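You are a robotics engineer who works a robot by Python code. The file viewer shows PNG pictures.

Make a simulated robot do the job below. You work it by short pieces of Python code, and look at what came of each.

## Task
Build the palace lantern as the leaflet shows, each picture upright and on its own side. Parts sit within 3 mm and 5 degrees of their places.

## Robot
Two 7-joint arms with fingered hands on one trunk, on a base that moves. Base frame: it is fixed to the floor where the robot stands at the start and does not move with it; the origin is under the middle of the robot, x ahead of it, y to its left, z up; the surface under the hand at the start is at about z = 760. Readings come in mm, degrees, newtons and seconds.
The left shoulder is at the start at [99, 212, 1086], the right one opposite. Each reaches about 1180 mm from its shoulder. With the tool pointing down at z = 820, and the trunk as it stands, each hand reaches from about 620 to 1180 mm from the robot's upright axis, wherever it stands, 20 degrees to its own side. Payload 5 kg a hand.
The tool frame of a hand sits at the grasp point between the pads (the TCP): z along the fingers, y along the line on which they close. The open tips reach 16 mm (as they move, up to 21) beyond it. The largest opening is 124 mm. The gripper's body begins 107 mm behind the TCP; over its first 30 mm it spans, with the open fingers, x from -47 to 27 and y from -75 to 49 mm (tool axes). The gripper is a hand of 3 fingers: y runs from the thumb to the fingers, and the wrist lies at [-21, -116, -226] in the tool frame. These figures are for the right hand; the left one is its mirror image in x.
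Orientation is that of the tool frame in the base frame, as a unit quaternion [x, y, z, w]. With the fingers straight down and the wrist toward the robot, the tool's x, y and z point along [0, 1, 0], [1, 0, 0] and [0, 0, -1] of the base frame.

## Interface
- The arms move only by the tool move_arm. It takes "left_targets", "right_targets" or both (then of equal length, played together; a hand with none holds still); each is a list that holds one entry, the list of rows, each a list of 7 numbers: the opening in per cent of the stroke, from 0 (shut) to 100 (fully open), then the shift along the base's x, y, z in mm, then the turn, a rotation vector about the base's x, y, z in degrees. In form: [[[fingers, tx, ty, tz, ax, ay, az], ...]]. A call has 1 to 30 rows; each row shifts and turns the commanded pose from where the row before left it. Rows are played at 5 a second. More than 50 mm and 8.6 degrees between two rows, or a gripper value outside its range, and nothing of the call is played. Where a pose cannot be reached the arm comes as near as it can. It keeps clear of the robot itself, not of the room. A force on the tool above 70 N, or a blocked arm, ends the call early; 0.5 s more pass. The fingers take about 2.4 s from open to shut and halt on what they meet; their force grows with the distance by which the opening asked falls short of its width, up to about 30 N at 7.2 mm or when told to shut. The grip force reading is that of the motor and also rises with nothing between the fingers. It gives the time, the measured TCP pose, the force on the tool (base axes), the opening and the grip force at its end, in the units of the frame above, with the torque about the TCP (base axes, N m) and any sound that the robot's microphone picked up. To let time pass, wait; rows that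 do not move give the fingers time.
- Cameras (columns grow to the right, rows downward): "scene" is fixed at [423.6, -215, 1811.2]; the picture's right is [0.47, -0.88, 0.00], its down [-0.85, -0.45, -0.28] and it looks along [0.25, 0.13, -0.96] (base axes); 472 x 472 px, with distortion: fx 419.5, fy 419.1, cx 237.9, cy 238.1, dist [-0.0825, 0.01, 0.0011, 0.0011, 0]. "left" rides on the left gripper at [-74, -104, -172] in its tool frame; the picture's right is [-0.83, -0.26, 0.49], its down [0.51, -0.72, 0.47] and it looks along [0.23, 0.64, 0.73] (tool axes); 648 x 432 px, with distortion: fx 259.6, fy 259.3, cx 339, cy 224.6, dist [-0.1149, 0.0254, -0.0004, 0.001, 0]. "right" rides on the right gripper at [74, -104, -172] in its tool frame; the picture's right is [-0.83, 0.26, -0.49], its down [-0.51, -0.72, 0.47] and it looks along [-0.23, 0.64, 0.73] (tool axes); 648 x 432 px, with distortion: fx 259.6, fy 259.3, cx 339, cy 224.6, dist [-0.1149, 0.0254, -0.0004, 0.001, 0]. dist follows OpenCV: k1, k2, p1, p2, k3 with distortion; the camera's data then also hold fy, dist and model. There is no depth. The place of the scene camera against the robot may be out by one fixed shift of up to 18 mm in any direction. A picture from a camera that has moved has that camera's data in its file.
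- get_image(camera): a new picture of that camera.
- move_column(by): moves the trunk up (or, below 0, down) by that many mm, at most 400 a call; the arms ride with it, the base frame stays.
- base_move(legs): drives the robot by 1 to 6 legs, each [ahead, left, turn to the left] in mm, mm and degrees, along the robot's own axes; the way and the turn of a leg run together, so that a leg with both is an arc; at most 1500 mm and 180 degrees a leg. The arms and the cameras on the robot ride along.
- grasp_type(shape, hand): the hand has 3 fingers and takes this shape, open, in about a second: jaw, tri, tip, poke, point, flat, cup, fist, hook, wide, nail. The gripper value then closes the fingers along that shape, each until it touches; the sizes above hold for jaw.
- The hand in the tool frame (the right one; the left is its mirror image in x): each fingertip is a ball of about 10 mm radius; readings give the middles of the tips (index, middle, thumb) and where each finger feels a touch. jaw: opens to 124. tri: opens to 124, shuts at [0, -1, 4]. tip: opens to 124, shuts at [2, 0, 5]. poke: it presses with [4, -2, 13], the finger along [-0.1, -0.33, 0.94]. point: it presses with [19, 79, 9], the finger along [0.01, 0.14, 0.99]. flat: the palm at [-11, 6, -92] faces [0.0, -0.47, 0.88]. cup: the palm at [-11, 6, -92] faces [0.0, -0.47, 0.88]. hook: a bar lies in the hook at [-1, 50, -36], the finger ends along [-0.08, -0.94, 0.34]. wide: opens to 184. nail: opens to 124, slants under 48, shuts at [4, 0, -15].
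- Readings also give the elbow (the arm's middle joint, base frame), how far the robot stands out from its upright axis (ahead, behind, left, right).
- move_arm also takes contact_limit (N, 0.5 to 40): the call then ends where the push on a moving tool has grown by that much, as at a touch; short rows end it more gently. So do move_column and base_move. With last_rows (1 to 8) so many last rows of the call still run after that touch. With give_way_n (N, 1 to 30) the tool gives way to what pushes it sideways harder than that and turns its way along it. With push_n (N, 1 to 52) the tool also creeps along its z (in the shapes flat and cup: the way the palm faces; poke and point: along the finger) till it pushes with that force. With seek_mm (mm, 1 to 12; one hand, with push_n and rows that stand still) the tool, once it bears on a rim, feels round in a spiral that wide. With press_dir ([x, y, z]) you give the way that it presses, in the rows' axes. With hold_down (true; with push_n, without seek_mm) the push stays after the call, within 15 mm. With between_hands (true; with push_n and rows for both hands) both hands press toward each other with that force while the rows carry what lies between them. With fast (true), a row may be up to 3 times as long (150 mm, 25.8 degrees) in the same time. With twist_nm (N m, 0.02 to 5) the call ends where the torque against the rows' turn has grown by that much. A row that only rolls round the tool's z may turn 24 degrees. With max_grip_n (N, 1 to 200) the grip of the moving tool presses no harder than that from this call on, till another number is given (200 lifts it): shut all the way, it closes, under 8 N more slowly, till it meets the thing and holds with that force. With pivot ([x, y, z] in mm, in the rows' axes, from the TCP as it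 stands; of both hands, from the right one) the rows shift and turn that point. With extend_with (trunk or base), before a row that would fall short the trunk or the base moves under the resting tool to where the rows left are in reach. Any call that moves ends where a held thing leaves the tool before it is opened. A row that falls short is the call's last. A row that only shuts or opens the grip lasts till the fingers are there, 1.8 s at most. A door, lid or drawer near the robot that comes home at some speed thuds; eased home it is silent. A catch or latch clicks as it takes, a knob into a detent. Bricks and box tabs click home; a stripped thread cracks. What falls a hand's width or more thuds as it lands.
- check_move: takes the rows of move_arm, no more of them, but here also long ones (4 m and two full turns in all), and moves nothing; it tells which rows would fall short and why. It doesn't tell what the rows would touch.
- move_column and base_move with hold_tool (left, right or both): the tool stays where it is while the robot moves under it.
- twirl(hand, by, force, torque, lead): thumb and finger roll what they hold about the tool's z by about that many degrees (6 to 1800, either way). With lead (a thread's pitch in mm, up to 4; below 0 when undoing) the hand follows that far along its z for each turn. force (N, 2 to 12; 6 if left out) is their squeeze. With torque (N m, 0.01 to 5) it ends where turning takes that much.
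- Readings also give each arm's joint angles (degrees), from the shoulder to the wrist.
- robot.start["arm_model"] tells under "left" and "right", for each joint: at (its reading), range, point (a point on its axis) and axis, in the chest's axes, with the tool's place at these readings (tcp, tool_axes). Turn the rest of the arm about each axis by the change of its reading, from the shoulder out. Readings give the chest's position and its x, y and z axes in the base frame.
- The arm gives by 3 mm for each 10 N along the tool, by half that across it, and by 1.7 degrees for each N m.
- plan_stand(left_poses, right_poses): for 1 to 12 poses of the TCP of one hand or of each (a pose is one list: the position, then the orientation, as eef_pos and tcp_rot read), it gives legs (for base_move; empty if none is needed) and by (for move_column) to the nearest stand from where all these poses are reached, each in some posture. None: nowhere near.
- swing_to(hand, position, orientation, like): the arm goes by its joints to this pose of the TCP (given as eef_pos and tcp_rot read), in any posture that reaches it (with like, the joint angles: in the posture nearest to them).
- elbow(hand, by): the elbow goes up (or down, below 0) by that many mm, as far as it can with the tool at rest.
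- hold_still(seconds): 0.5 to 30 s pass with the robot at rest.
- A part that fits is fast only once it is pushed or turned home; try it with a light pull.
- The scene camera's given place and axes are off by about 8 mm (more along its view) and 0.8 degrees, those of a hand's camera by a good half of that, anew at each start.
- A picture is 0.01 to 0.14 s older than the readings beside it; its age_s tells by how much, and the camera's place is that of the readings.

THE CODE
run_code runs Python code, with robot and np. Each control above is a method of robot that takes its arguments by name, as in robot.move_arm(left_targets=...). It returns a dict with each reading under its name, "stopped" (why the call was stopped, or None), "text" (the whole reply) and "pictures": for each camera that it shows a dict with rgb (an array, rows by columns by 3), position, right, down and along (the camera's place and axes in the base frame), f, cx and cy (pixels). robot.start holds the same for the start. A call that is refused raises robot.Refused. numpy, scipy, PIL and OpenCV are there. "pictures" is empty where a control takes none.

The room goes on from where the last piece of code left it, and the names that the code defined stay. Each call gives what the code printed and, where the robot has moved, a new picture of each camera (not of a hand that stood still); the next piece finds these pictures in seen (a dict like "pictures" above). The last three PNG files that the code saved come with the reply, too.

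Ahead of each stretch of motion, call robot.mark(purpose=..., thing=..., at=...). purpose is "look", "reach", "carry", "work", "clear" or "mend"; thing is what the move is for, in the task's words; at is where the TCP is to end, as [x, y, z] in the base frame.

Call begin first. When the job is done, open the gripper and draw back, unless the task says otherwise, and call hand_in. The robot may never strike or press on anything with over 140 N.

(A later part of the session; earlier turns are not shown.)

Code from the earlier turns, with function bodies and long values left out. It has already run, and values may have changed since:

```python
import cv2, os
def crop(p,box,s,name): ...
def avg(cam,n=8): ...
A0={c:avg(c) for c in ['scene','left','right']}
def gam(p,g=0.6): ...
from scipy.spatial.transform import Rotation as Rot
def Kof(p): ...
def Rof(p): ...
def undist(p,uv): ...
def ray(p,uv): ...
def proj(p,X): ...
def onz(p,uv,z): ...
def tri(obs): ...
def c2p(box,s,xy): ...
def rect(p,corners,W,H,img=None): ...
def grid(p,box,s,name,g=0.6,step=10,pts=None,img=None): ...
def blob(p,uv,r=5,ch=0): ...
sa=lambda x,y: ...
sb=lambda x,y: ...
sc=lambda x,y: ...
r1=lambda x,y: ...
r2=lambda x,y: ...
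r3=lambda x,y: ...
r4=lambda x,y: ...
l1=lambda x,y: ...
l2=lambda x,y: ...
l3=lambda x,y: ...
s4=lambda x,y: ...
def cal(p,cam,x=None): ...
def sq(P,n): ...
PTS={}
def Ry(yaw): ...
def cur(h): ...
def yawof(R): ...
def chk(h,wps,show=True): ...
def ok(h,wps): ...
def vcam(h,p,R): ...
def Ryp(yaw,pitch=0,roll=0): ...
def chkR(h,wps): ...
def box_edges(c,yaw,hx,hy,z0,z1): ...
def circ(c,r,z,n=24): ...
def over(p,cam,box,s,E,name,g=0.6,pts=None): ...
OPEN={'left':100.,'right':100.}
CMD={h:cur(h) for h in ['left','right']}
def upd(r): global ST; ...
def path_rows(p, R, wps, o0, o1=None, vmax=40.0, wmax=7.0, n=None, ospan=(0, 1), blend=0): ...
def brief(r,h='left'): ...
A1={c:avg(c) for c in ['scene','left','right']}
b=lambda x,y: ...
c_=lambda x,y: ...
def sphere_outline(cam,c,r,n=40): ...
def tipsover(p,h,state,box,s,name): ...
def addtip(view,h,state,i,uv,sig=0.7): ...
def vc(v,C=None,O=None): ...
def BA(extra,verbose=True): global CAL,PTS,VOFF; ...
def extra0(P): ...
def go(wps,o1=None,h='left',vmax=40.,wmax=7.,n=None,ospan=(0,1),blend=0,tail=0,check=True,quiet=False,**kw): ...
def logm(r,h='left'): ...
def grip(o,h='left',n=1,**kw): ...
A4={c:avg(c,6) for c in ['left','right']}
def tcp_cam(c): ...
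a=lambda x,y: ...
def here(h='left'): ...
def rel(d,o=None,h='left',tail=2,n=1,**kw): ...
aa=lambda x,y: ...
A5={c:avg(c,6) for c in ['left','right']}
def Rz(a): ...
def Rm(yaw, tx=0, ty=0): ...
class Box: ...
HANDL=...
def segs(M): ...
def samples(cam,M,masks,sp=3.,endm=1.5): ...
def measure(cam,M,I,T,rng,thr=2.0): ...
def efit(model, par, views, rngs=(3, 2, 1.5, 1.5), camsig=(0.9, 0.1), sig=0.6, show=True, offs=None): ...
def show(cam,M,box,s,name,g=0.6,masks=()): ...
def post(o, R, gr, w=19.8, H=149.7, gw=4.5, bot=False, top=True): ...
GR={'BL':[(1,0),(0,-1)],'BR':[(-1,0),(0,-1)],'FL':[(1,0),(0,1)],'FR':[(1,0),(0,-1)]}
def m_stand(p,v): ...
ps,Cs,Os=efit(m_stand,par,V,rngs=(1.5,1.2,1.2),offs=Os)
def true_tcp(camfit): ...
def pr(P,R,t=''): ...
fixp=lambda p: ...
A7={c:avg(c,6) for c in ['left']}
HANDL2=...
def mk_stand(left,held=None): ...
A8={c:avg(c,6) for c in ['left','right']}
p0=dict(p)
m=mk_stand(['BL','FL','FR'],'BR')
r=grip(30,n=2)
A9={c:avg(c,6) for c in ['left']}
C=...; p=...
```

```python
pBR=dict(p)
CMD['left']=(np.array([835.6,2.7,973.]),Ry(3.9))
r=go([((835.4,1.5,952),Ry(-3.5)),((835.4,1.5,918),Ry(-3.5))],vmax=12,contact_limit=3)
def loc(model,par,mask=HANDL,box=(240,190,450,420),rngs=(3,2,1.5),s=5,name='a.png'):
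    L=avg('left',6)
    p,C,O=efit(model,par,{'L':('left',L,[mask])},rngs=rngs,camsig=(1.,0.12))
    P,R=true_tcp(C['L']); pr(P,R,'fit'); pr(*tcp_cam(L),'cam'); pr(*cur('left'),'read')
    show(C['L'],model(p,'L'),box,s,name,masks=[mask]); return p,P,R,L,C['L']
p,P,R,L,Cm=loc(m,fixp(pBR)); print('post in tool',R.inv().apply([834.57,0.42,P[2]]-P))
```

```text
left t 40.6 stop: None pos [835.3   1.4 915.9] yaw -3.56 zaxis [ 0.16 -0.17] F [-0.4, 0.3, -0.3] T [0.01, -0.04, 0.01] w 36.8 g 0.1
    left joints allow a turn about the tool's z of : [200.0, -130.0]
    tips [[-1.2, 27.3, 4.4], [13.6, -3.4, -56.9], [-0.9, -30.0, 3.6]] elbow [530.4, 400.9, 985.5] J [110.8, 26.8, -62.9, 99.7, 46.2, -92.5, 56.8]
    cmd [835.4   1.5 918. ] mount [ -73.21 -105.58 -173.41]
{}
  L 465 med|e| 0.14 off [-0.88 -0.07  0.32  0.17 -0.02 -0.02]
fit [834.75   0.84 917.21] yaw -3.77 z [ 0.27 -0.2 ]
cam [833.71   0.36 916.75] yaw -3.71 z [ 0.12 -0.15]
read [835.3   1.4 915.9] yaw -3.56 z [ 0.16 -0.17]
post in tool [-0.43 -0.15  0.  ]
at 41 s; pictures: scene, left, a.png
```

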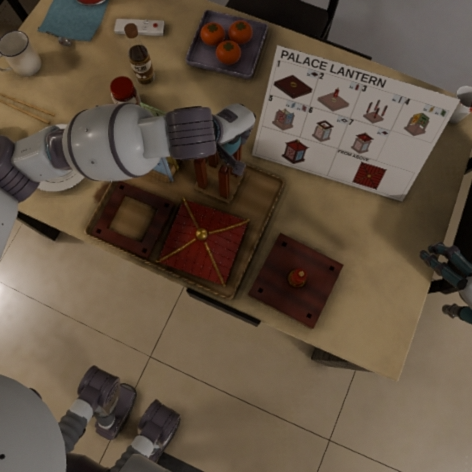

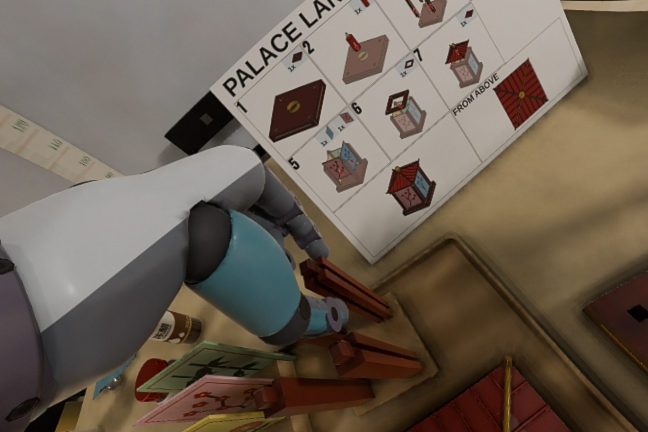

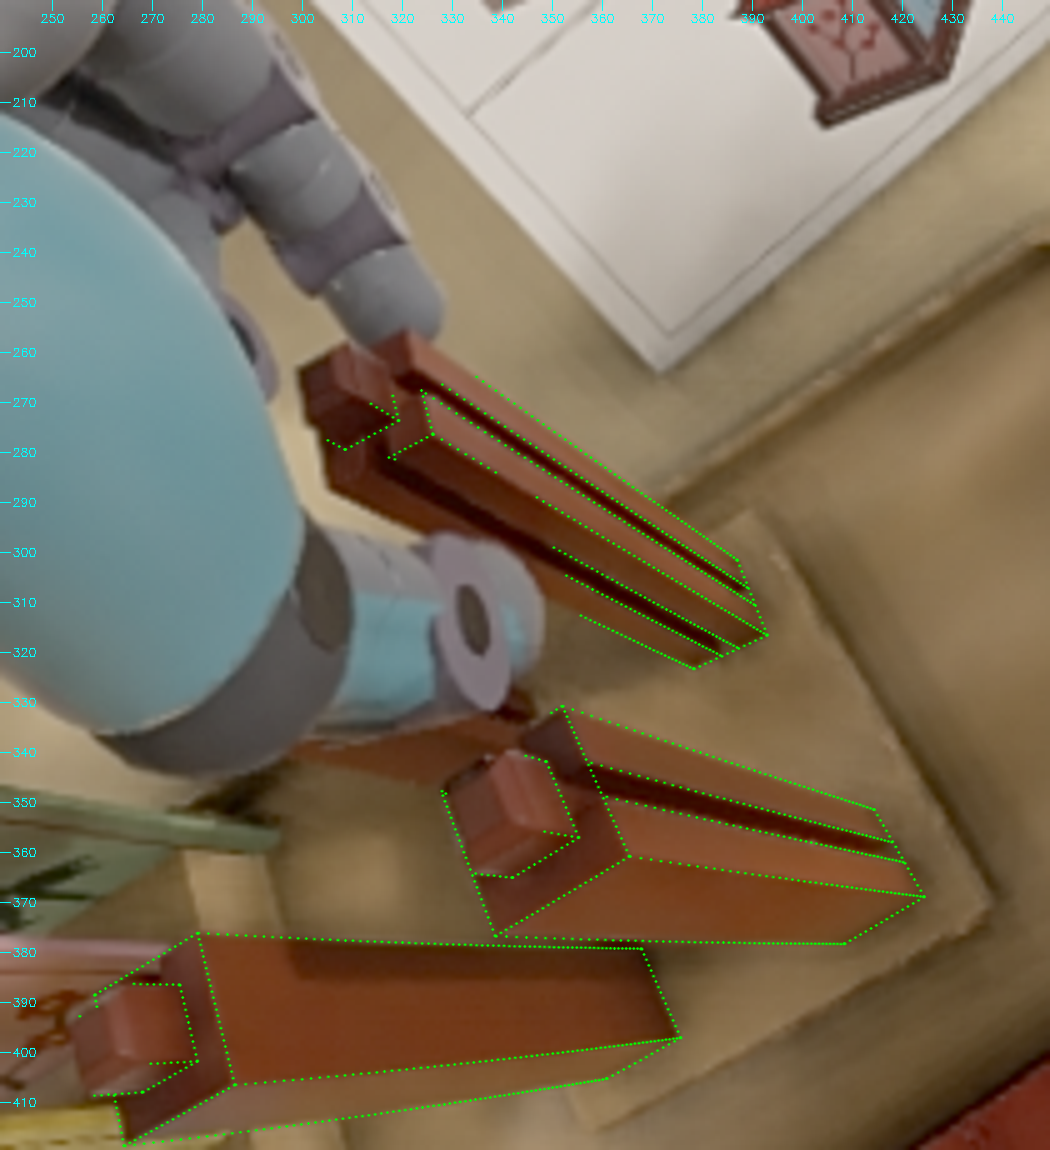

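```python
r=grip(0,n=2,max_grip_n=16)
HANDT=np.array([[0,210],[110,172],[225,140],[262,145],[275,170],[305,195],[332,240],[335,262],[322,252],[298,255],[298,279],[330,277],[345,295],[338,318],[300,330],[275,340],[240,335],[185,300],[120,375],[50,410],[0,432]])
p,P,R,L,Cm=loc(m,{'x':(834.57,.5),'y':(0.42,.5),'z':(780,.5),'yaw':(-4,4),'tx':(0,2),'ty':(0,2)},mask=HANDT)
```

```text
left t 42.5 stop: None pos [835.6   1.4 916.1] yaw -3.56 zaxis [ 0.16 -0.17] F [-0.2, 0.0, -0.1] T [0.0, -0.02, -0.03] w 17.1 g 16.0
    left_mean force : [0.11, -0.19, -0.02]
    left_touch : [[-3.0, 8.9, 4.5], None, [-0.9, -8.0, 1.0]]
    right_mean force : [-0.04, -0.05, 0.06]
    left joints allow a turn about the tool's z of : [200.0, -130.0]
    tips [[-3.1, 14.2, 3.3], [12.4, -5.2, -65.8], [0.5, -14.4, 1.8]] elbow [530.4, 400.9, 985.5] J [110.8, 26.8, -62.9, 99.7, 46.2, -92.5, 56.8]
{'x': ((834.48), (0.28)), 'y': ((0.56), (0.24)), 'z': ((779.85), (0.46)), 'yaw': ((-5.57), (0.55)), 'tx': ((-0.69), (0.18)), 'ty': ((0.01), (0.13))}
  L 559 med|e| 0.17 off [-0.92 -0.03  0.59  0.14 -0.01 -0.07]
fit [835.07   0.96 917.15] yaw -3.70 z [ 0.32 -0.24]
cam [833.98   0.37 916.96] yaw -3.69 z [ 0.18 -0.17]
read [835.6   1.4 916.1] yaw -3.56 z [ 0.16 -0.17]
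at 42 s; pictures: scene, left, a.png
```

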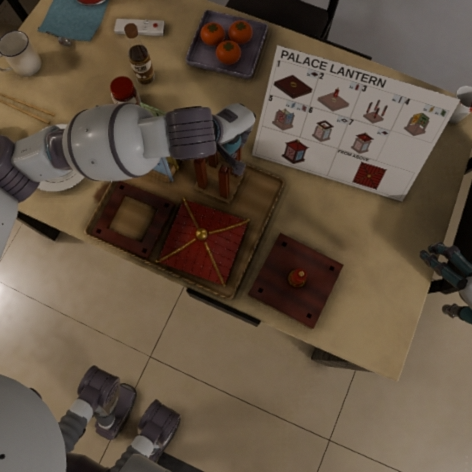

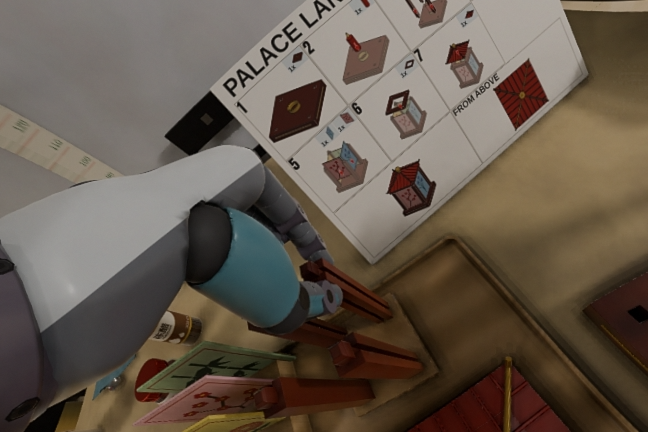

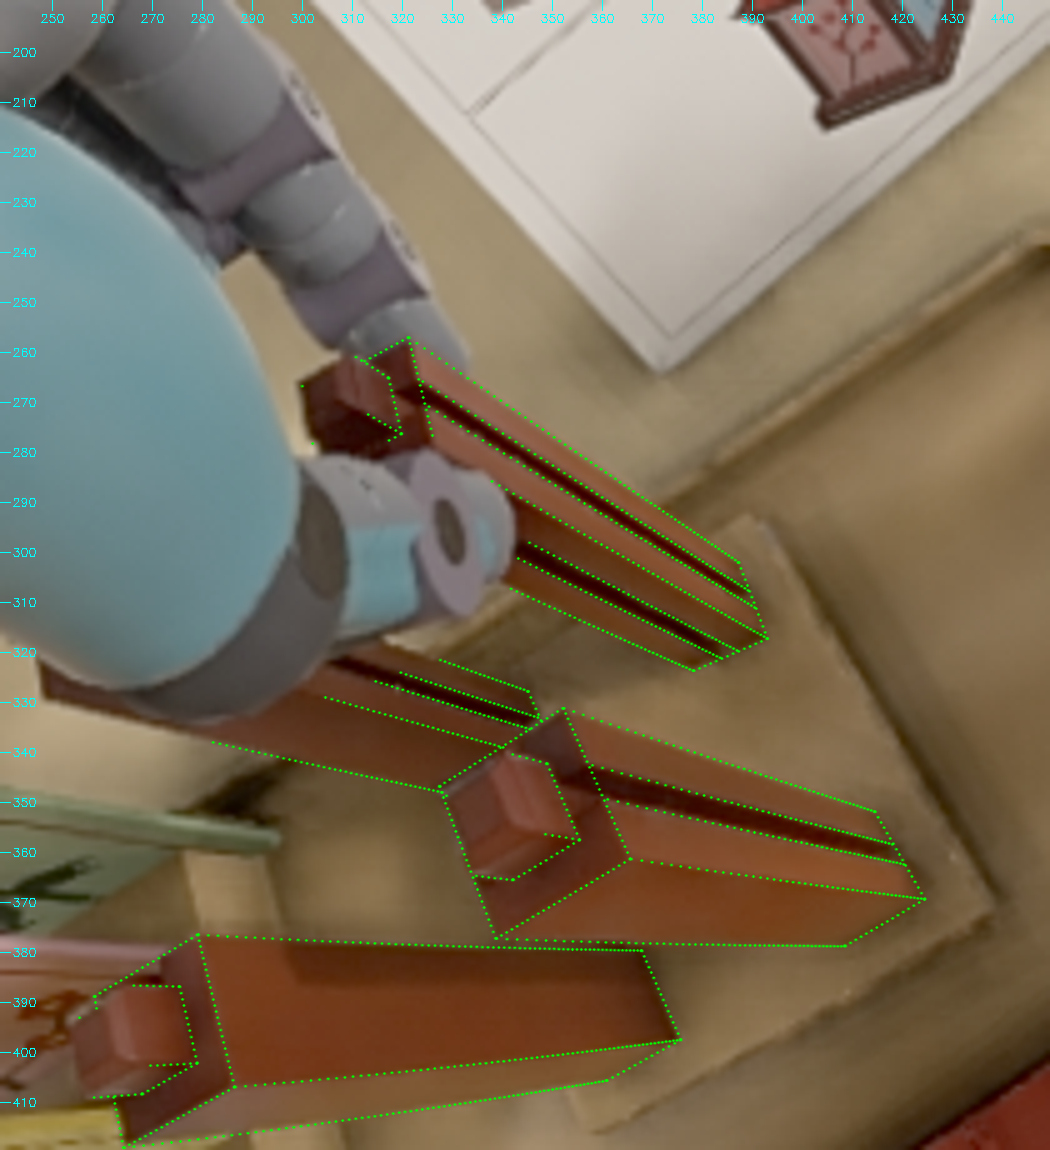

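```python
robot.mark(purpose='carry',thing='post',at=[715,-328,930])
CMD['left']=(np.array([835.0,0.95,917.15]),Ry(-3.7))
r=go([((835.0,0.95,917.6),Ry(1.5)),((835.0,0.95,924),Ry(2.5))],vmax=3,wmax=3,contact_limit=6)
p,P,R,L,Cm=loc(m,{'x':(834.57,.5),'y':(0.42,.5),'z':(786,4),'yaw':(0,4),'tx':(0,2),'ty':(0,2)},mask=HANDT)
```

```text
left t 44.0 stop: None pos [835.5   1.2 924.6] yaw 2.27 zaxis [ 0.17 -0.16] F [-0.4, -1.1, -0.3] T [-0.02, 0.01, 0.02] w 17.1 g 15.8
    left_touch : [[-3.0, 7.3, 3.3], None, [-1.5, -7.9, 0.1]]
    left joints allow a turn about the tool's z of : [210.0, -130.0]
    tips [[-3.1, 14.2, 3.3], [12.9, -3.2, -71.4], [0.5, -14.4, 1.8]] elbow [534.8, 387.6, 992.3] J [111.5, 25.5, -62.9, 99.3, 44.4, -96.5, 61.9]
    cmd [835.     0.95 924.  ] mount [ -72.69 -104.76 -172.38]
{'x': ((834.35), (0.32)), 'y': ((0.97), (0.3)), 'z': ((786.38), (1.17)), 'yaw': ((-0.33), (0.57)), 'tx': ((-0.29), (0.28)), 'ty': ((0.01), (0.22))}
  L 540 med|e| 0.16 off [-0.4   0.27  0.29  0.15  0.01 -0.06]
fit [835.28   1.16 924.53] yaw 2.17 z [ 0.28 -0.16]
cam [834.76   0.9  924.53] yaw 2.21 z [ 0.14 -0.08]
read [835.5   1.2 924.6] yaw 2.27 z [ 0.17 -0.16]
at 44 s; pictures: scene, left, a.png
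```

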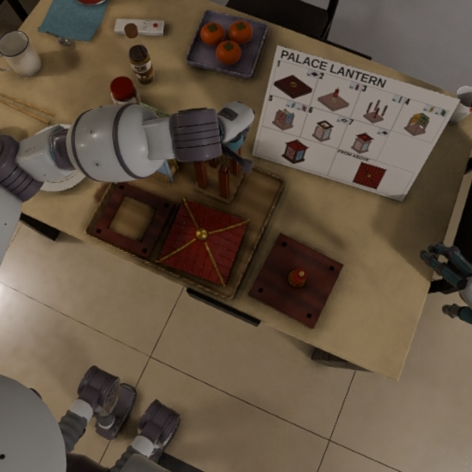

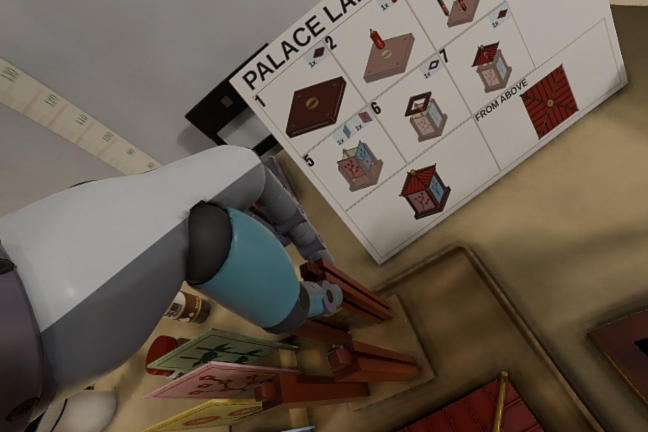

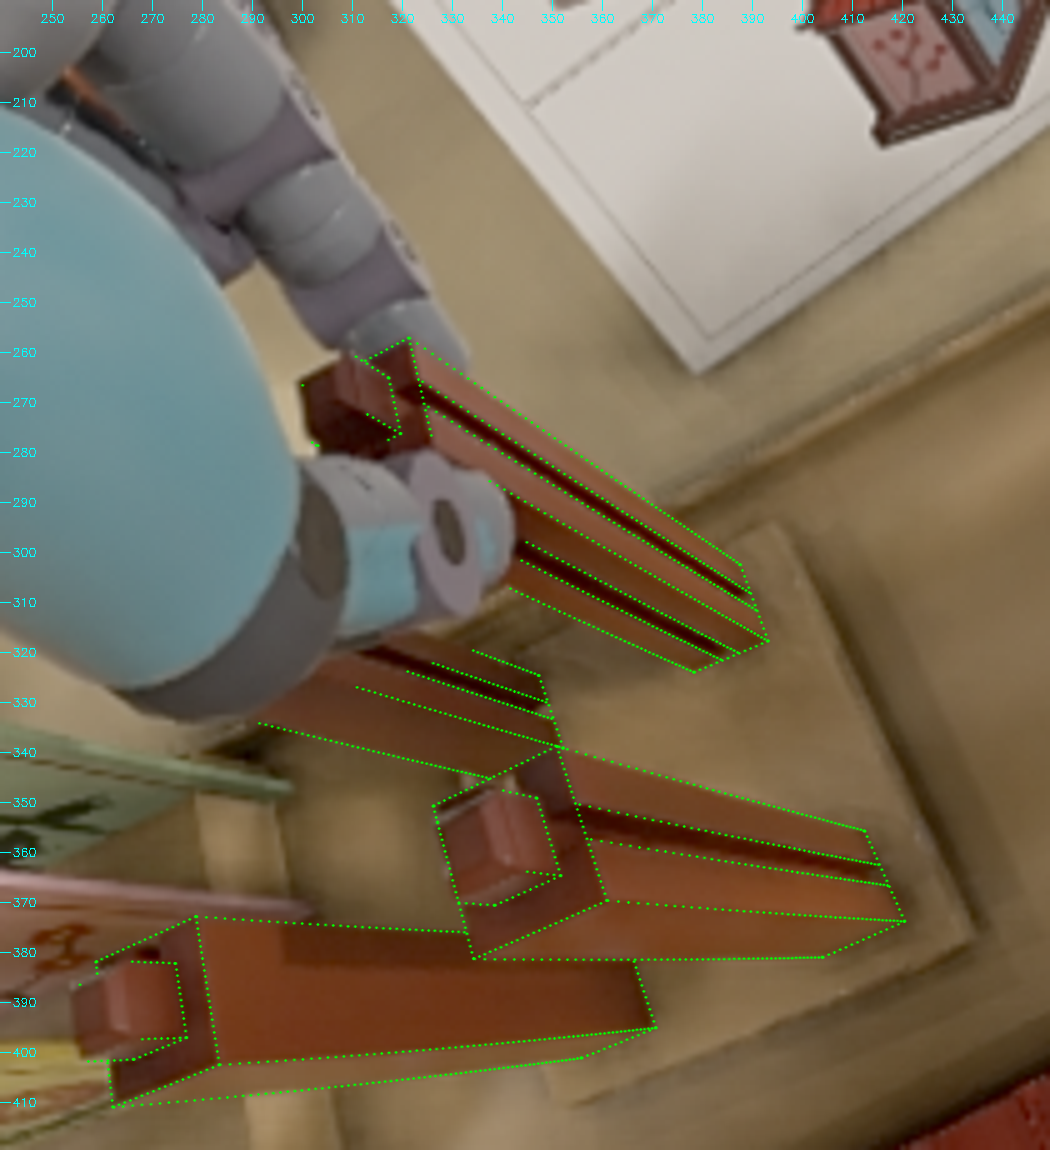

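```python
def inhand(p,P,R):
    return R.inv().apply(np.array([p['x'],p['y'],p['z']])-P), R.as_matrix().T@Rm(p['yaw'],p['tx'],p['ty'])
IH=inhand(p,P,R); print(IH[0])
def tool_for(foot,yaw,IH):
    # tool pose that puts the held part upright at foot, with this yaw
    R=Rot.from_matrix(Rz(yaw)@IH[1].T); return np.array(foot)-R.apply(IH[0]),R
Pt,Rt=tool_for([*PTS['hBR'][:2],790+21],-90.3,IH); pr(Pt,Rt)
r=go([((835,0.95,945),Ry(2.5))],vmax=8)
r=go([((835,0.95,980),Ry(2.5)),((815,-70,985),Ry(-15)),(Pt+[8,20,30],Rt),(Pt,Rt)],blend=0.8,vmax=35,tail=1)
def base_model(b):
    R=Rz(b['byaw']); o=np.array([b['bx'],b['by'],b['bz']]); w=b['bw']/2; M=[Box(o,R,[-w,-w,-24],[w,w,0],skip=('bot','vert'))]
    h=b['hw']/2
    for sx in(-1,1):
        for sy in (-1,1):
            c=np.array([sx*b['hs']/2,sy*b['hs']/2,0]); q=[o+R@(c+[a*h,d*h,0]) for a,d in [(1,1),(1,-1),(-1,-1),(-1,1)]]
            M+=[(q[i],q[(i+1)%4]) for i in range(4)]
    M.append(Box(o,R,[-22,-22,0],[22,22,14],use=False)); M.append(Box(o,R,[-16,-16,0],[16,16,82],use=False))
    return M
B0={'bx':(650.4,1),'by':(-262.6,1),'bz':(790,1),'byaw':(-0.3,.5),'bw':(175,2),'hw':(11,1),'hs':(130,1)}
pb,Cb,Ob=efit(lambda p,v:base_model(p),B0,{'R0':('right',A0['right'],[]),'R1':('right',A1['right'],[]),'L4':('left',A4['left'],[HANDL]),'L5':('left',A5['left'],[HANDL,[[300,330],[375,330],[375,400],[300,400]]])})
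```

```text
[  0.25  -1.58 138.14]
 [ 715.1  -329.41  949.14] yaw -87.80 z [-0.14  0.01]
left t 45.2 stop: None pos [834.6   0.8 945.8] yaw 2.11 zaxis [ 0.17 -0.16] F [0.0, 0.1, -0.1] T [-0.02, -0.02, -0.01] w 17.1 g 16.1
    left_touch : [[-2.2, 7.7, 4.0], None, [-0.9, -7.6, 1.0]]
    left joints allow a turn about the tool's z of : [210.0, -130.0]
    tips [[-3.1, 14.2, 3.3], [12.9, -3.2, -71.4], [0.5, -14.4, 1.8]] elbow [537.0, 385.5, 1001.9] J [112.7, 25.0, -61.9, 98.9, 45.4, -98.0, 61.2]
    cmd [835.     0.95 945.  ] mount [ -72.5  -104.14 -172.68]
left t 49.0 stop: None pos [ 712.8 -329.6  949.7] yaw -87.36 zaxis [-0.11 -0.  ] F [-0.3, -0.1, -0.3] T [0.0, -0.03, 0.02] w 17.1 g 15.8
    left_touch : [[-2.4, 8.1, 4.7], None, [-1.3, -8.5, 0.6]]
    left joints allow a turn about the tool's z of : [70.0, -150.0]
    tips [[-3.1, 14.2, 3.3], [12.9, -3.2, -71.4], [0.5, -14.4, 1.8]] elbow [570.0, 166.2, 1021.0] J [116.5, -1.2, -64.5, 76.6, 82.8, -76.4, -14.3]
    cmd [ 715.1  -329.41  949.14] mount [ -72.09 -105.12 -173.35]
{'bx': ((650.54), (0.5)), 'by': ((-262.88), (0.5)), 'bz': ((790.27), (0.65)), 'byaw': ((-0.3), (0.06)), 'bw': ((175.28), (0.35)), 'hw': ((10.99), (0.15)), 'hs': ((129.77), (0.29))}
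  R0 195 med|e| 0.13 off [ 0.06 -0.08  0.26  0.01 -0.03 -0.04]
  R1 148 med|e| 0.19 off [ 0.34  0.12  0.33  0.03  0.   -0.03]
  L4 186 med|e| 0.07 off [-0.2  -0.25 -0.54  0.03 -0.03  0.03]
  L5 169 med|e| 0.08 off [0.77 0.68 0.   0.02 0.04 0.08]
at 49 s; pictures: scene, left
```

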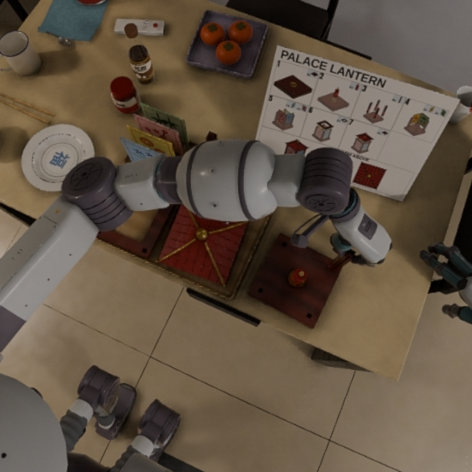

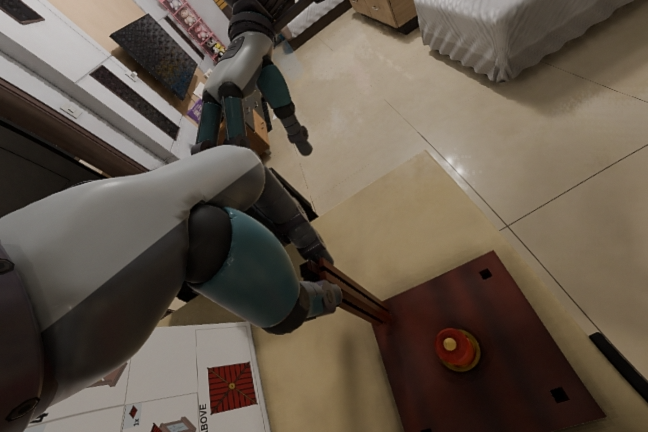

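```python
HO={'BL':(1,1),'BR':(1,-1),'FL':(-1,1),'FR':(-1,-1)}
def hole(b,k): return np.array([b['bx'],b['by'],b['bz']])+Rz(b['byaw'])@[HO[k][0]*b['hs']/2,HO[k][1]*b['hs']/2,0]
def set_post(b,k):
    sx,sy=HO[k]; return post(hole(b,k)+[0,0,149.7],Rz(b['byaw']),[(-sx,0),(0,-sy)])
def rcam(n=6):
    q=avg('right',n)
    for k in ['position','right','down','along']: q[k]=RPOSE[k]
    return q
RPOSE={k:cal(A1['right'],'right',Ob['R1'])[k] for k in ['position','right','down','along']}
def bpar(free=0.3):
    d={k:(v,0.01) for k,v in pb.items()}
    for k in ['bx','by']: d[k]=(pb[k],free)
    d['byaw']=(pb['byaw'],free/2); return d
def hand_mask_right(P,R):
    cam=cal({**A1['right'],**RPOSE},'right'); pts=np.array([[x,y,z] for x in(-28,30) for y,z in [(-32,18),(32,18),(60,-10),(70,-60),(60,-200),(-130,-200),(-75,-60),(-55,-10)]])
    uv=proj(cam,P+R.apply(pts)); return cv2.convexHull(np.clip(uv,-2000,2000).astype(np.float32)).reshape(-1,2)
def see_post(k,held,placed,IH,mask=HANDT,zoom=True):
    L=avg('left',6);Rr=rcam(); P,R=tcp_cam(L); f=P+R.apply(IH[0]); Q=R.as_matrix()@IH[1]
    par={**bpar(),'x':(f[0],3),'y':(f[1],3),'z':(f[2],3),'yaw':(np.degrees(np.arctan2(Q[1,0],Q[0,0])),3),'tx':(np.degrees(Q[0,2]),1.5),'ty':(np.degrees(Q[1,2]),1.5)}
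    def mod(p,v):
        Q=Rm(p['yaw'],p['tx'],p['ty']); M=base_model(p)+post(np.array([p['x'],p['y'],p['z']])+Q@[0,0,149.7],Q,GR[held],bot=True)
        for j in placed: M+=set_post(p,j)
        return M
    mr=hand_mask_right(P,R)
    p,C,O=efit(mod,par,{'L':('left',L,[mask]),'R':('right',Rr,[mr])},camsig=(0.9,0.1))
    P,R=true_tcp(C['L']); pr(P,R,'fit'); pr(*cur('left'),'read')
    tip=np.array([p['x'],p['y'],p['z']])-Rm(p['yaw'],p['tx'],p['ty'])@[0,0,12]; print('tip - hole',tip-hole(p,k),'yaw err',(p['yaw']-p['byaw']+45)%90-45)
    u,v=proj(C['L'],tip)[0].astype(int); show(C['L'],mod(p,'L'),(u-90,v-70,u+50,v+50),7,'a.png',masks=[mask])
    u,v=proj(C['R'],tip)[0].astype(int); show(C['R'],mod(p,'R'),(u-45,v-110,u+65,v+25),7,'b.png',masks=[mr])
    return p,P,R,tip-hole(p,k)
p,P,R,d=see_post('BR','BR',[],IH)
```

```text
{'bx': ((650.49), (0.28)), 'by': ((-262.75), (0.28)), 'byaw': ((-0.18), (0.08)), 'x': ((714.13), (0.34)), 'y': ((-326.0), (0.4)), 'z': ((811.72), (0.52)), 'yaw': ((-90.28), (0.5)), 'tx': ((-0.83), (0.13)), 'ty': ((-0.74), (0.19))}
  L 366 med|e| 0.09 off [ 0.13 -0.31  1.83  0.13  0.    0.03]
  R 247 med|e| 0.21 off [ 0.11 -0.22  0.14 -0.01 -0.05  0.03]
fit [ 712.71 -329.77  949.05] yaw -87.41 z [-0.25  0.04]
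read [ 712.8 -329.6  949.7] yaw -87.36 z [-0.11 -0.  ]
tip - hole [-0.86  1.99  9.45] yaw err -0.09643297487941993
at 49 s; pictures: a.png, b.png
```

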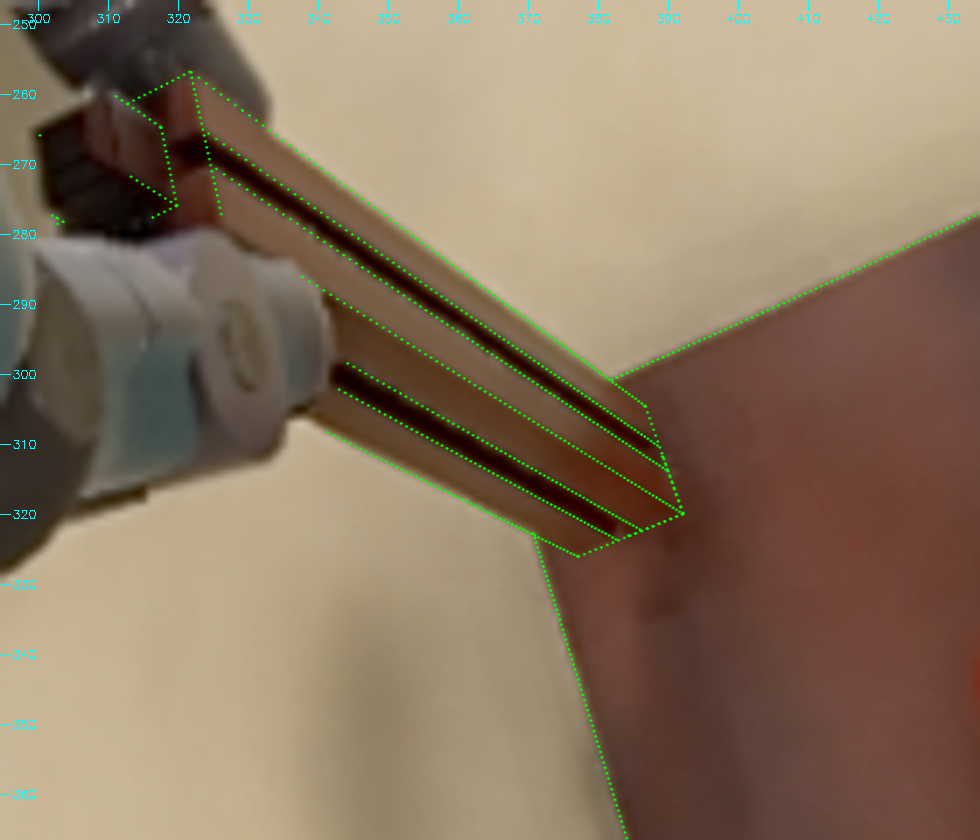

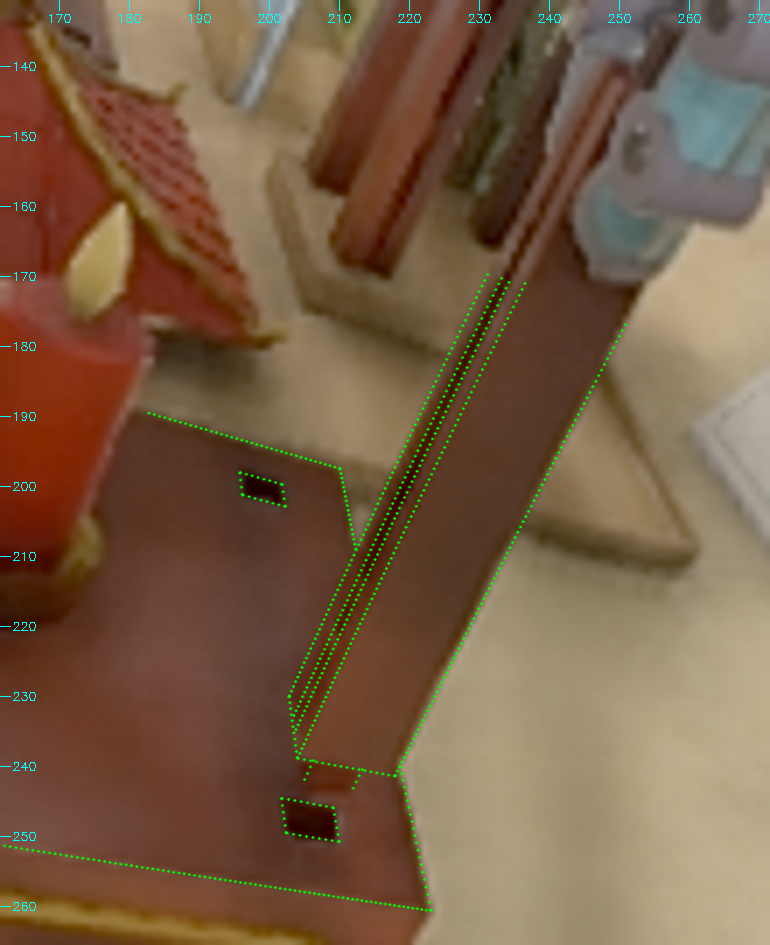

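```python
IH=inhand(p,P,R); print(IH[0])
Pt,Rt=tool_for(hole(p,'BR')+[0,0,15],-90.25,IH); pr(Pt,Rt)
print('cmd',CMD['left'][0],yawof(CMD['left'][1]),np.degrees(CMD['left'][1].as_matrix()[:2,2]))
# half-way between the commanded and the seen pose as the starting point
CMD['left']=((P+CMD['left'][0])/2,Rot.concatenate([R,CMD['left'][1]]).mean())
r=go([(Pt,Rt)],n=3,tail=1)
p,P,R,d=see_post('BR','BR',[],IH)
```

```text
[  2.18  -3.59 137.32]
 [ 715.73 -329.83  942.65] yaw -87.37 z [-1.07 -0.71]
cmd [ 715.1  -329.41  949.14] -87.79663328114135 [-0.14  0.01]
left t 50.0 stop: None pos [ 715.7 -329.4  943.3] yaw -87.47 zaxis [-0.9  -0.82] F [0.0, 0.9, -0.7] T [0.02, 0.03, -0.01] w 16.9 g 15.7
    left_touch : [[-1.8, 7.7, 3.6], None, [-0.6, -7.9, 0.8]]
    left joints allow a turn about the tool's z of : [70.0, -150.0]
    tips [[-3.1, 14.2, 3.3], [12.9, -3.2, -71.4], [0.5, -14.4, 1.8]] elbow [571.4, 171.8, 1010.8] J [115.5, -0.9, -64.1, 76.4, 83.0, -75.8, -14.9]
    cmd [ 715.73 -329.83  942.65] mount [ -72.91 -105.75 -171.79]
{'bx': ((650.55), (0.28)), 'by': ((-262.77), (0.28)), 'byaw': ((-0.24), (0.08)), 'x': ((715.22), (0.34)), 'y': ((-327.54), (0.4)), 'z': ((805.45), (0.62)), 'yaw': ((-90.23), (0.48)), 'tx': ((-0.29), (0.13)), 'ty': ((0.15), (0.19))}
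  L 370 med|e| 0.09 off [-0.23 -0.94  0.38  0.1   0.01 -0.02]
  R 246 med|e| 0.21 off [ 0.08 -0.2   0.14 -0.01 -0.02  0.04]
fit [ 714.95 -328.98  943.09] yaw -87.50 z [-0.85 -0.91]
read [ 715.7 -329.4  943.3] yaw -87.47 z [-0.9  -0.82]
tip - hole [0.13 0.36 3.18] yaw err 0.016666923075092654
at 50 s; pictures: scene, left, a.png, b.png
```

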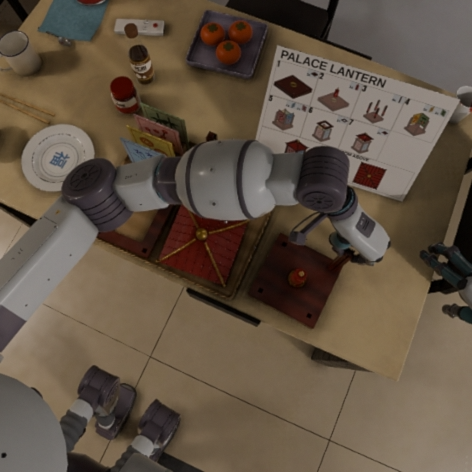

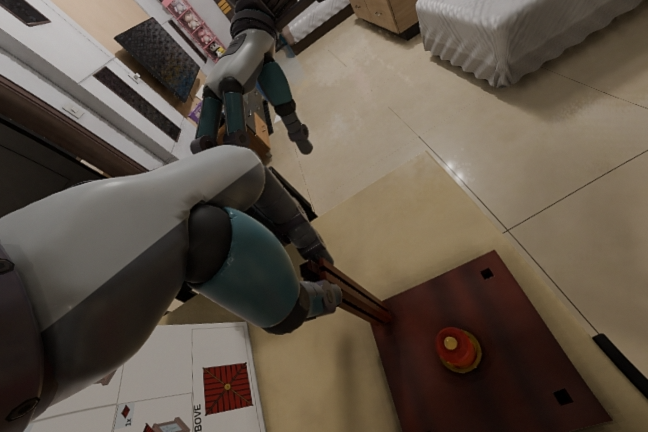

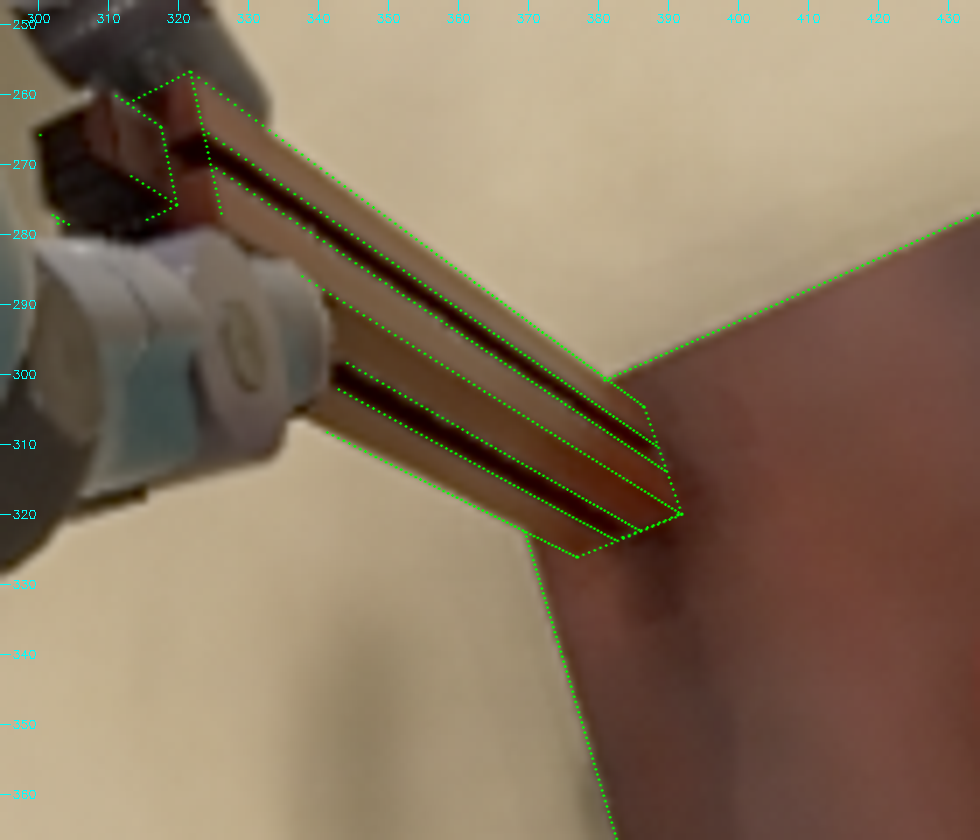

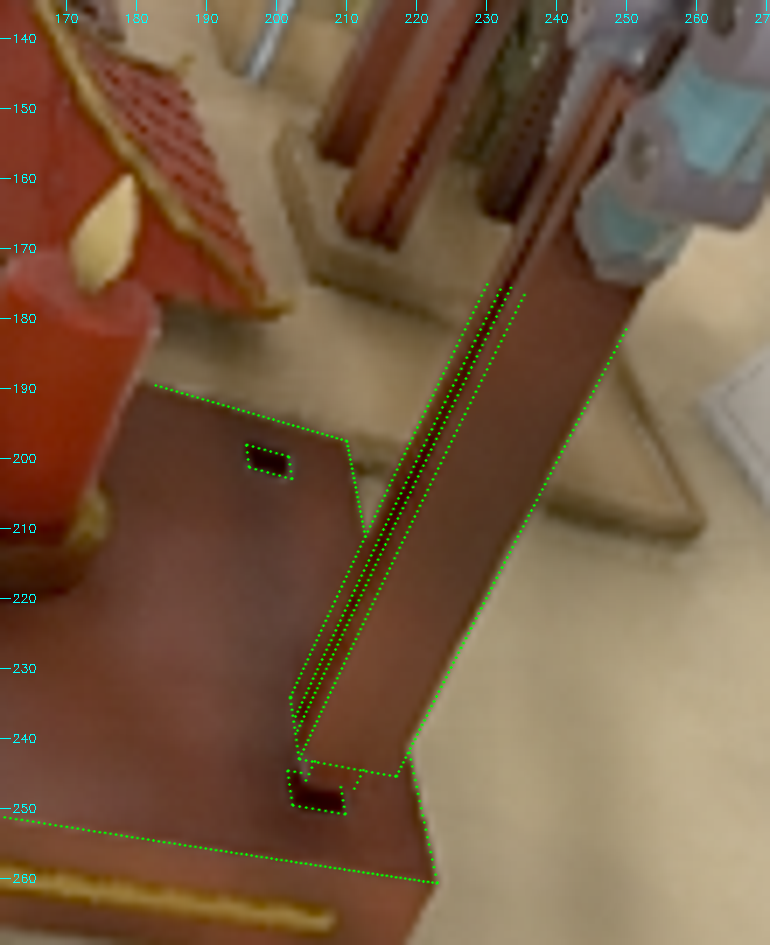

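```python
robot.mark(purpose='work',thing='post',at=[715,-329.3,927])
r=rel((0,-0.3,-18),n=7,tail=2,contact_limit=6)
print(r['stopped'],r['left_eef_pos'],r['left_wrist_force'])
p,P,R,d=see_post('BR','BR',[],IH)
```

```text
rel (0, -0.3, -18) stop None tcp [ 716.12 -328.39  928.11] F [0.43, -0.14, 1.68] T [0.0, -0.01, -0.01] heard None w 16.2 g 15.9 touch [[-2.8, 8.6, 4.0], None, [-1.2, -7.6, 1.0]]
None [717.0, -329.6, 928.0] [1.1, 0.0, 2.4]
{'bx': ((650.63), (0.28)), 'by': ((-262.86), (0.28)), 'byaw': ((-0.17), (0.08)), 'x': ((715.06), (0.36)), 'y': ((-327.92), (0.45)), 'z': ((789.92), (0.68)), 'yaw': ((-89.26), (0.5)), 'tx': ((-0.2), (0.15)), 'ty': ((0.19), (0.23))}
  L 362 med|e| 0.09 off [ 0.46 -0.66  0.25  0.07  0.06 -0.04]
  R 231 med|e| 0.17 off [-0.15 -0.47  0.25 -0.05 -0.03  0.05]
fit [ 715.18 -329.11  927.98] yaw -87.41 z [-0.8  -0.98]
read [ 717.  -329.6  928. ] yaw -87.47 z [-0.9  -0.82]
tip - hole [ -0.22  -0.03 -12.36] yaw err 0.910112037821051
at 52 s; pictures: scene, left, a.png, b.png
```

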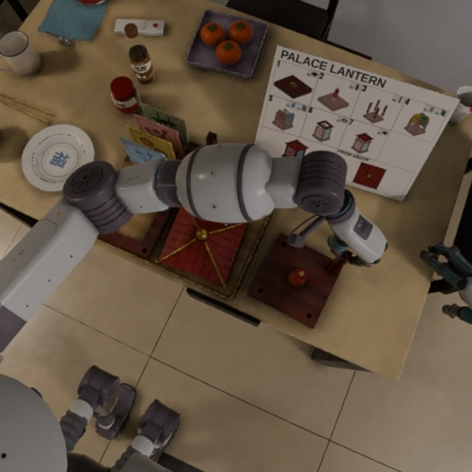

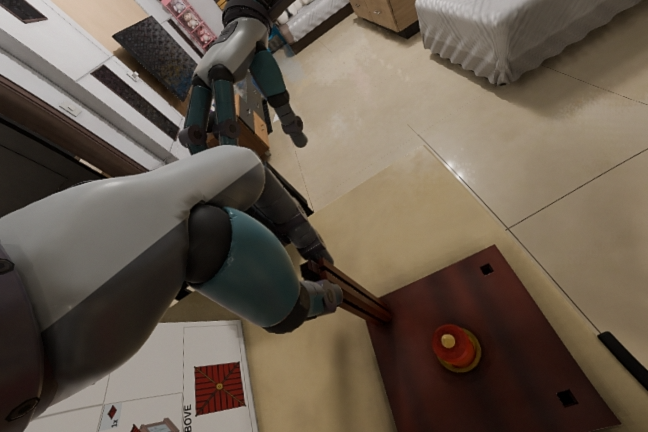

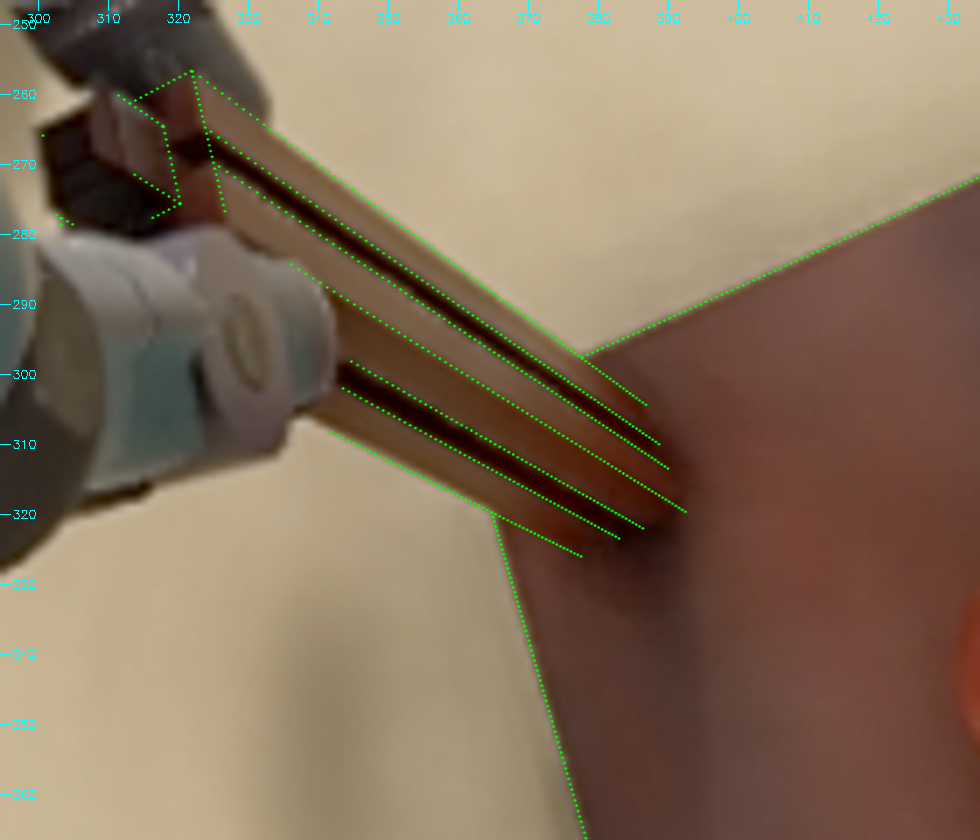

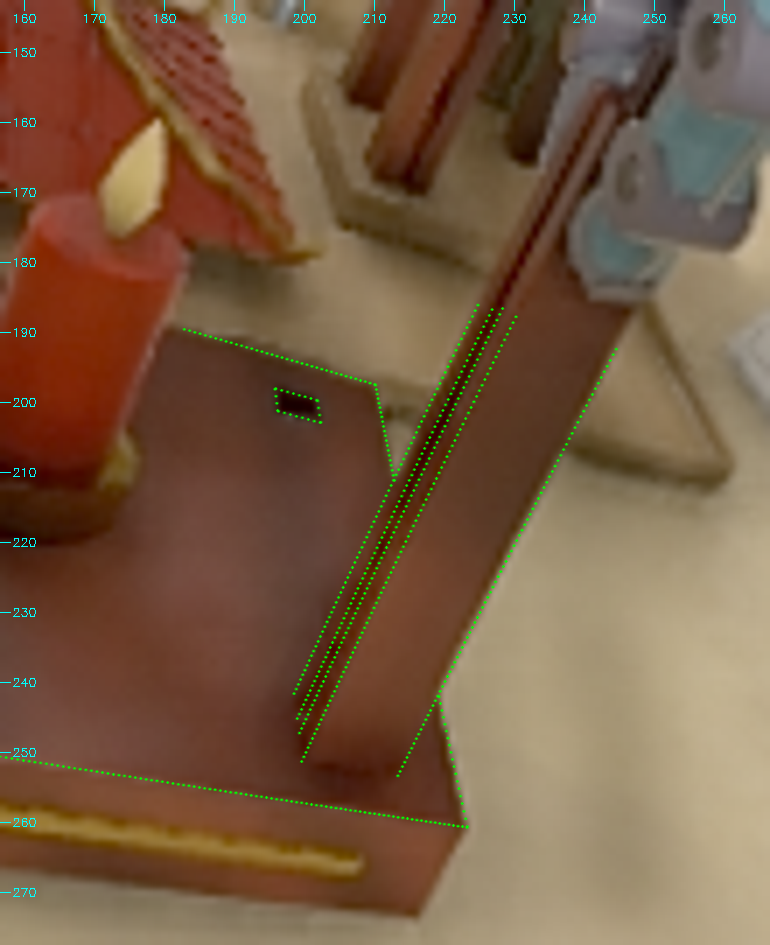

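```python
r=rel((0,0,-2.5),n=2,tail=2,contact_limit=7)
print(r['stopped'],r['left_eef_pos'],r['left_wrist_force'],r['left_fingertips'])
```

```text
rel (0, 0, -2.5) stop None tcp [ 715.72 -328.54  927.84] F [-0.22, -0.55, 6.0] T [0.0, -0.01, -0.01] heard None w 16.2 g 16.0 touch [[-2.8, 7.3, 3.6], None, [-0.9, -7.7, 1.8]]
None [716.6, -329.8, 927.7] [0.6, 0.3, 6.1] [[-3.1, 14.2, 3.3], [12.9, -3.2, -71.4], [-0.4, -15.5, 3.6]]
at 53 s; pictures: scene
```

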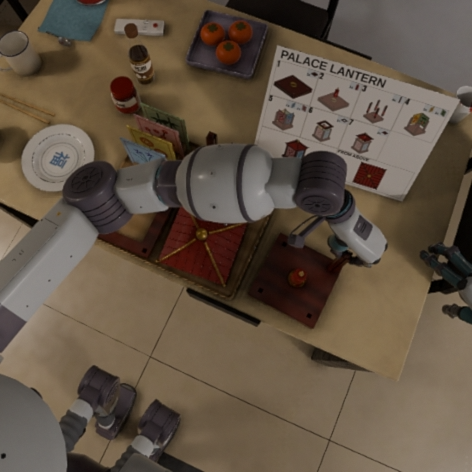

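```python
r=rel((0,0,-3.5),n=3,tail=2,max_grip_n=24)
print(r['stopped'],r['left_eef_pos'],r['left_wrist_force'],r['left_fingertips'])
```

```text
rel (0, 0, -3.5) stop None tcp [ 715.08 -328.8   927.63] F [0.18, -1.2, 13.36] T [-0.06, 0.02, 0.04] heard None w 15.9 g 23.9 touch [[-2.3, 7.9, 4.7], None, [-1.2, -6.9, 1.2]]
None [716.2, -329.4, 928.3] [0.7, -1.7, 13.9] [[-3.1, 14.2, 3.3], [12.9, -3.2, -71.4], [-0.3, -13.0, 2.0]]
at 54 s; pictures: scene
```

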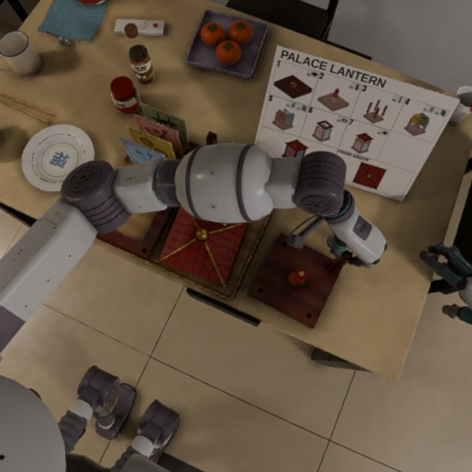

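```python
r=rel((0,0,11),n=4,tail=2)
print(r['stopped'],r['left_eef_pos'],r['left_wrist_force'],r['left_fingertips'])
p,P,R,d=see_post('BR','BR',[],IH)
```

```text
rel (0, 0, 11) stop None tcp [ 714.47 -330.52  929.63] F [0.19, -0.24, -0.45] T [-0.03, -0.02, 0.02] heard None w 15.6 g 24.1 touch [[-2.2, 8.4, 3.6], None, [-1.1, -6.2, 1.2]]
None [716.1, -331.3, 930.6] [-0.6, -0.3, 0.0] [[-3.1, 14.2, 3.3], [12.9, -3.2, -71.4], [0.1, -14.7, 2.0]]
{'bx': ((650.5), (0.28)), 'by': ((-262.93), (0.28)), 'byaw': ((-0.19), (0.08)), 'x': ((715.43), (0.35)), 'y': ((-327.76), (0.42)), 'z': ((793.22), (0.54)), 'yaw': ((-90.17), (0.5)), 'tx': ((-0.59), (0.14)), 'ty': ((-0.43), (0.21))}
  L 367 med|e| 0.10 off [-0.41  0.12 -0.53  0.04  0.02  0.03]
  R 234 med|e| 0.20 off [ 0.15 -0.35 -0.06 -0.02 -0.04  0.05]
fit [ 714.64 -330.3   930.19] yaw -87.45 z [-1.05 -0.64]
read [ 716.1 -331.3  930.6] yaw -87.25 z [-1.02 -0.6 ]
tip - hole [ 0.38  0.36 -9.05] yaw err 0.022700411734874137
at 55 s; pictures: scene, left, a.png, b.png
```

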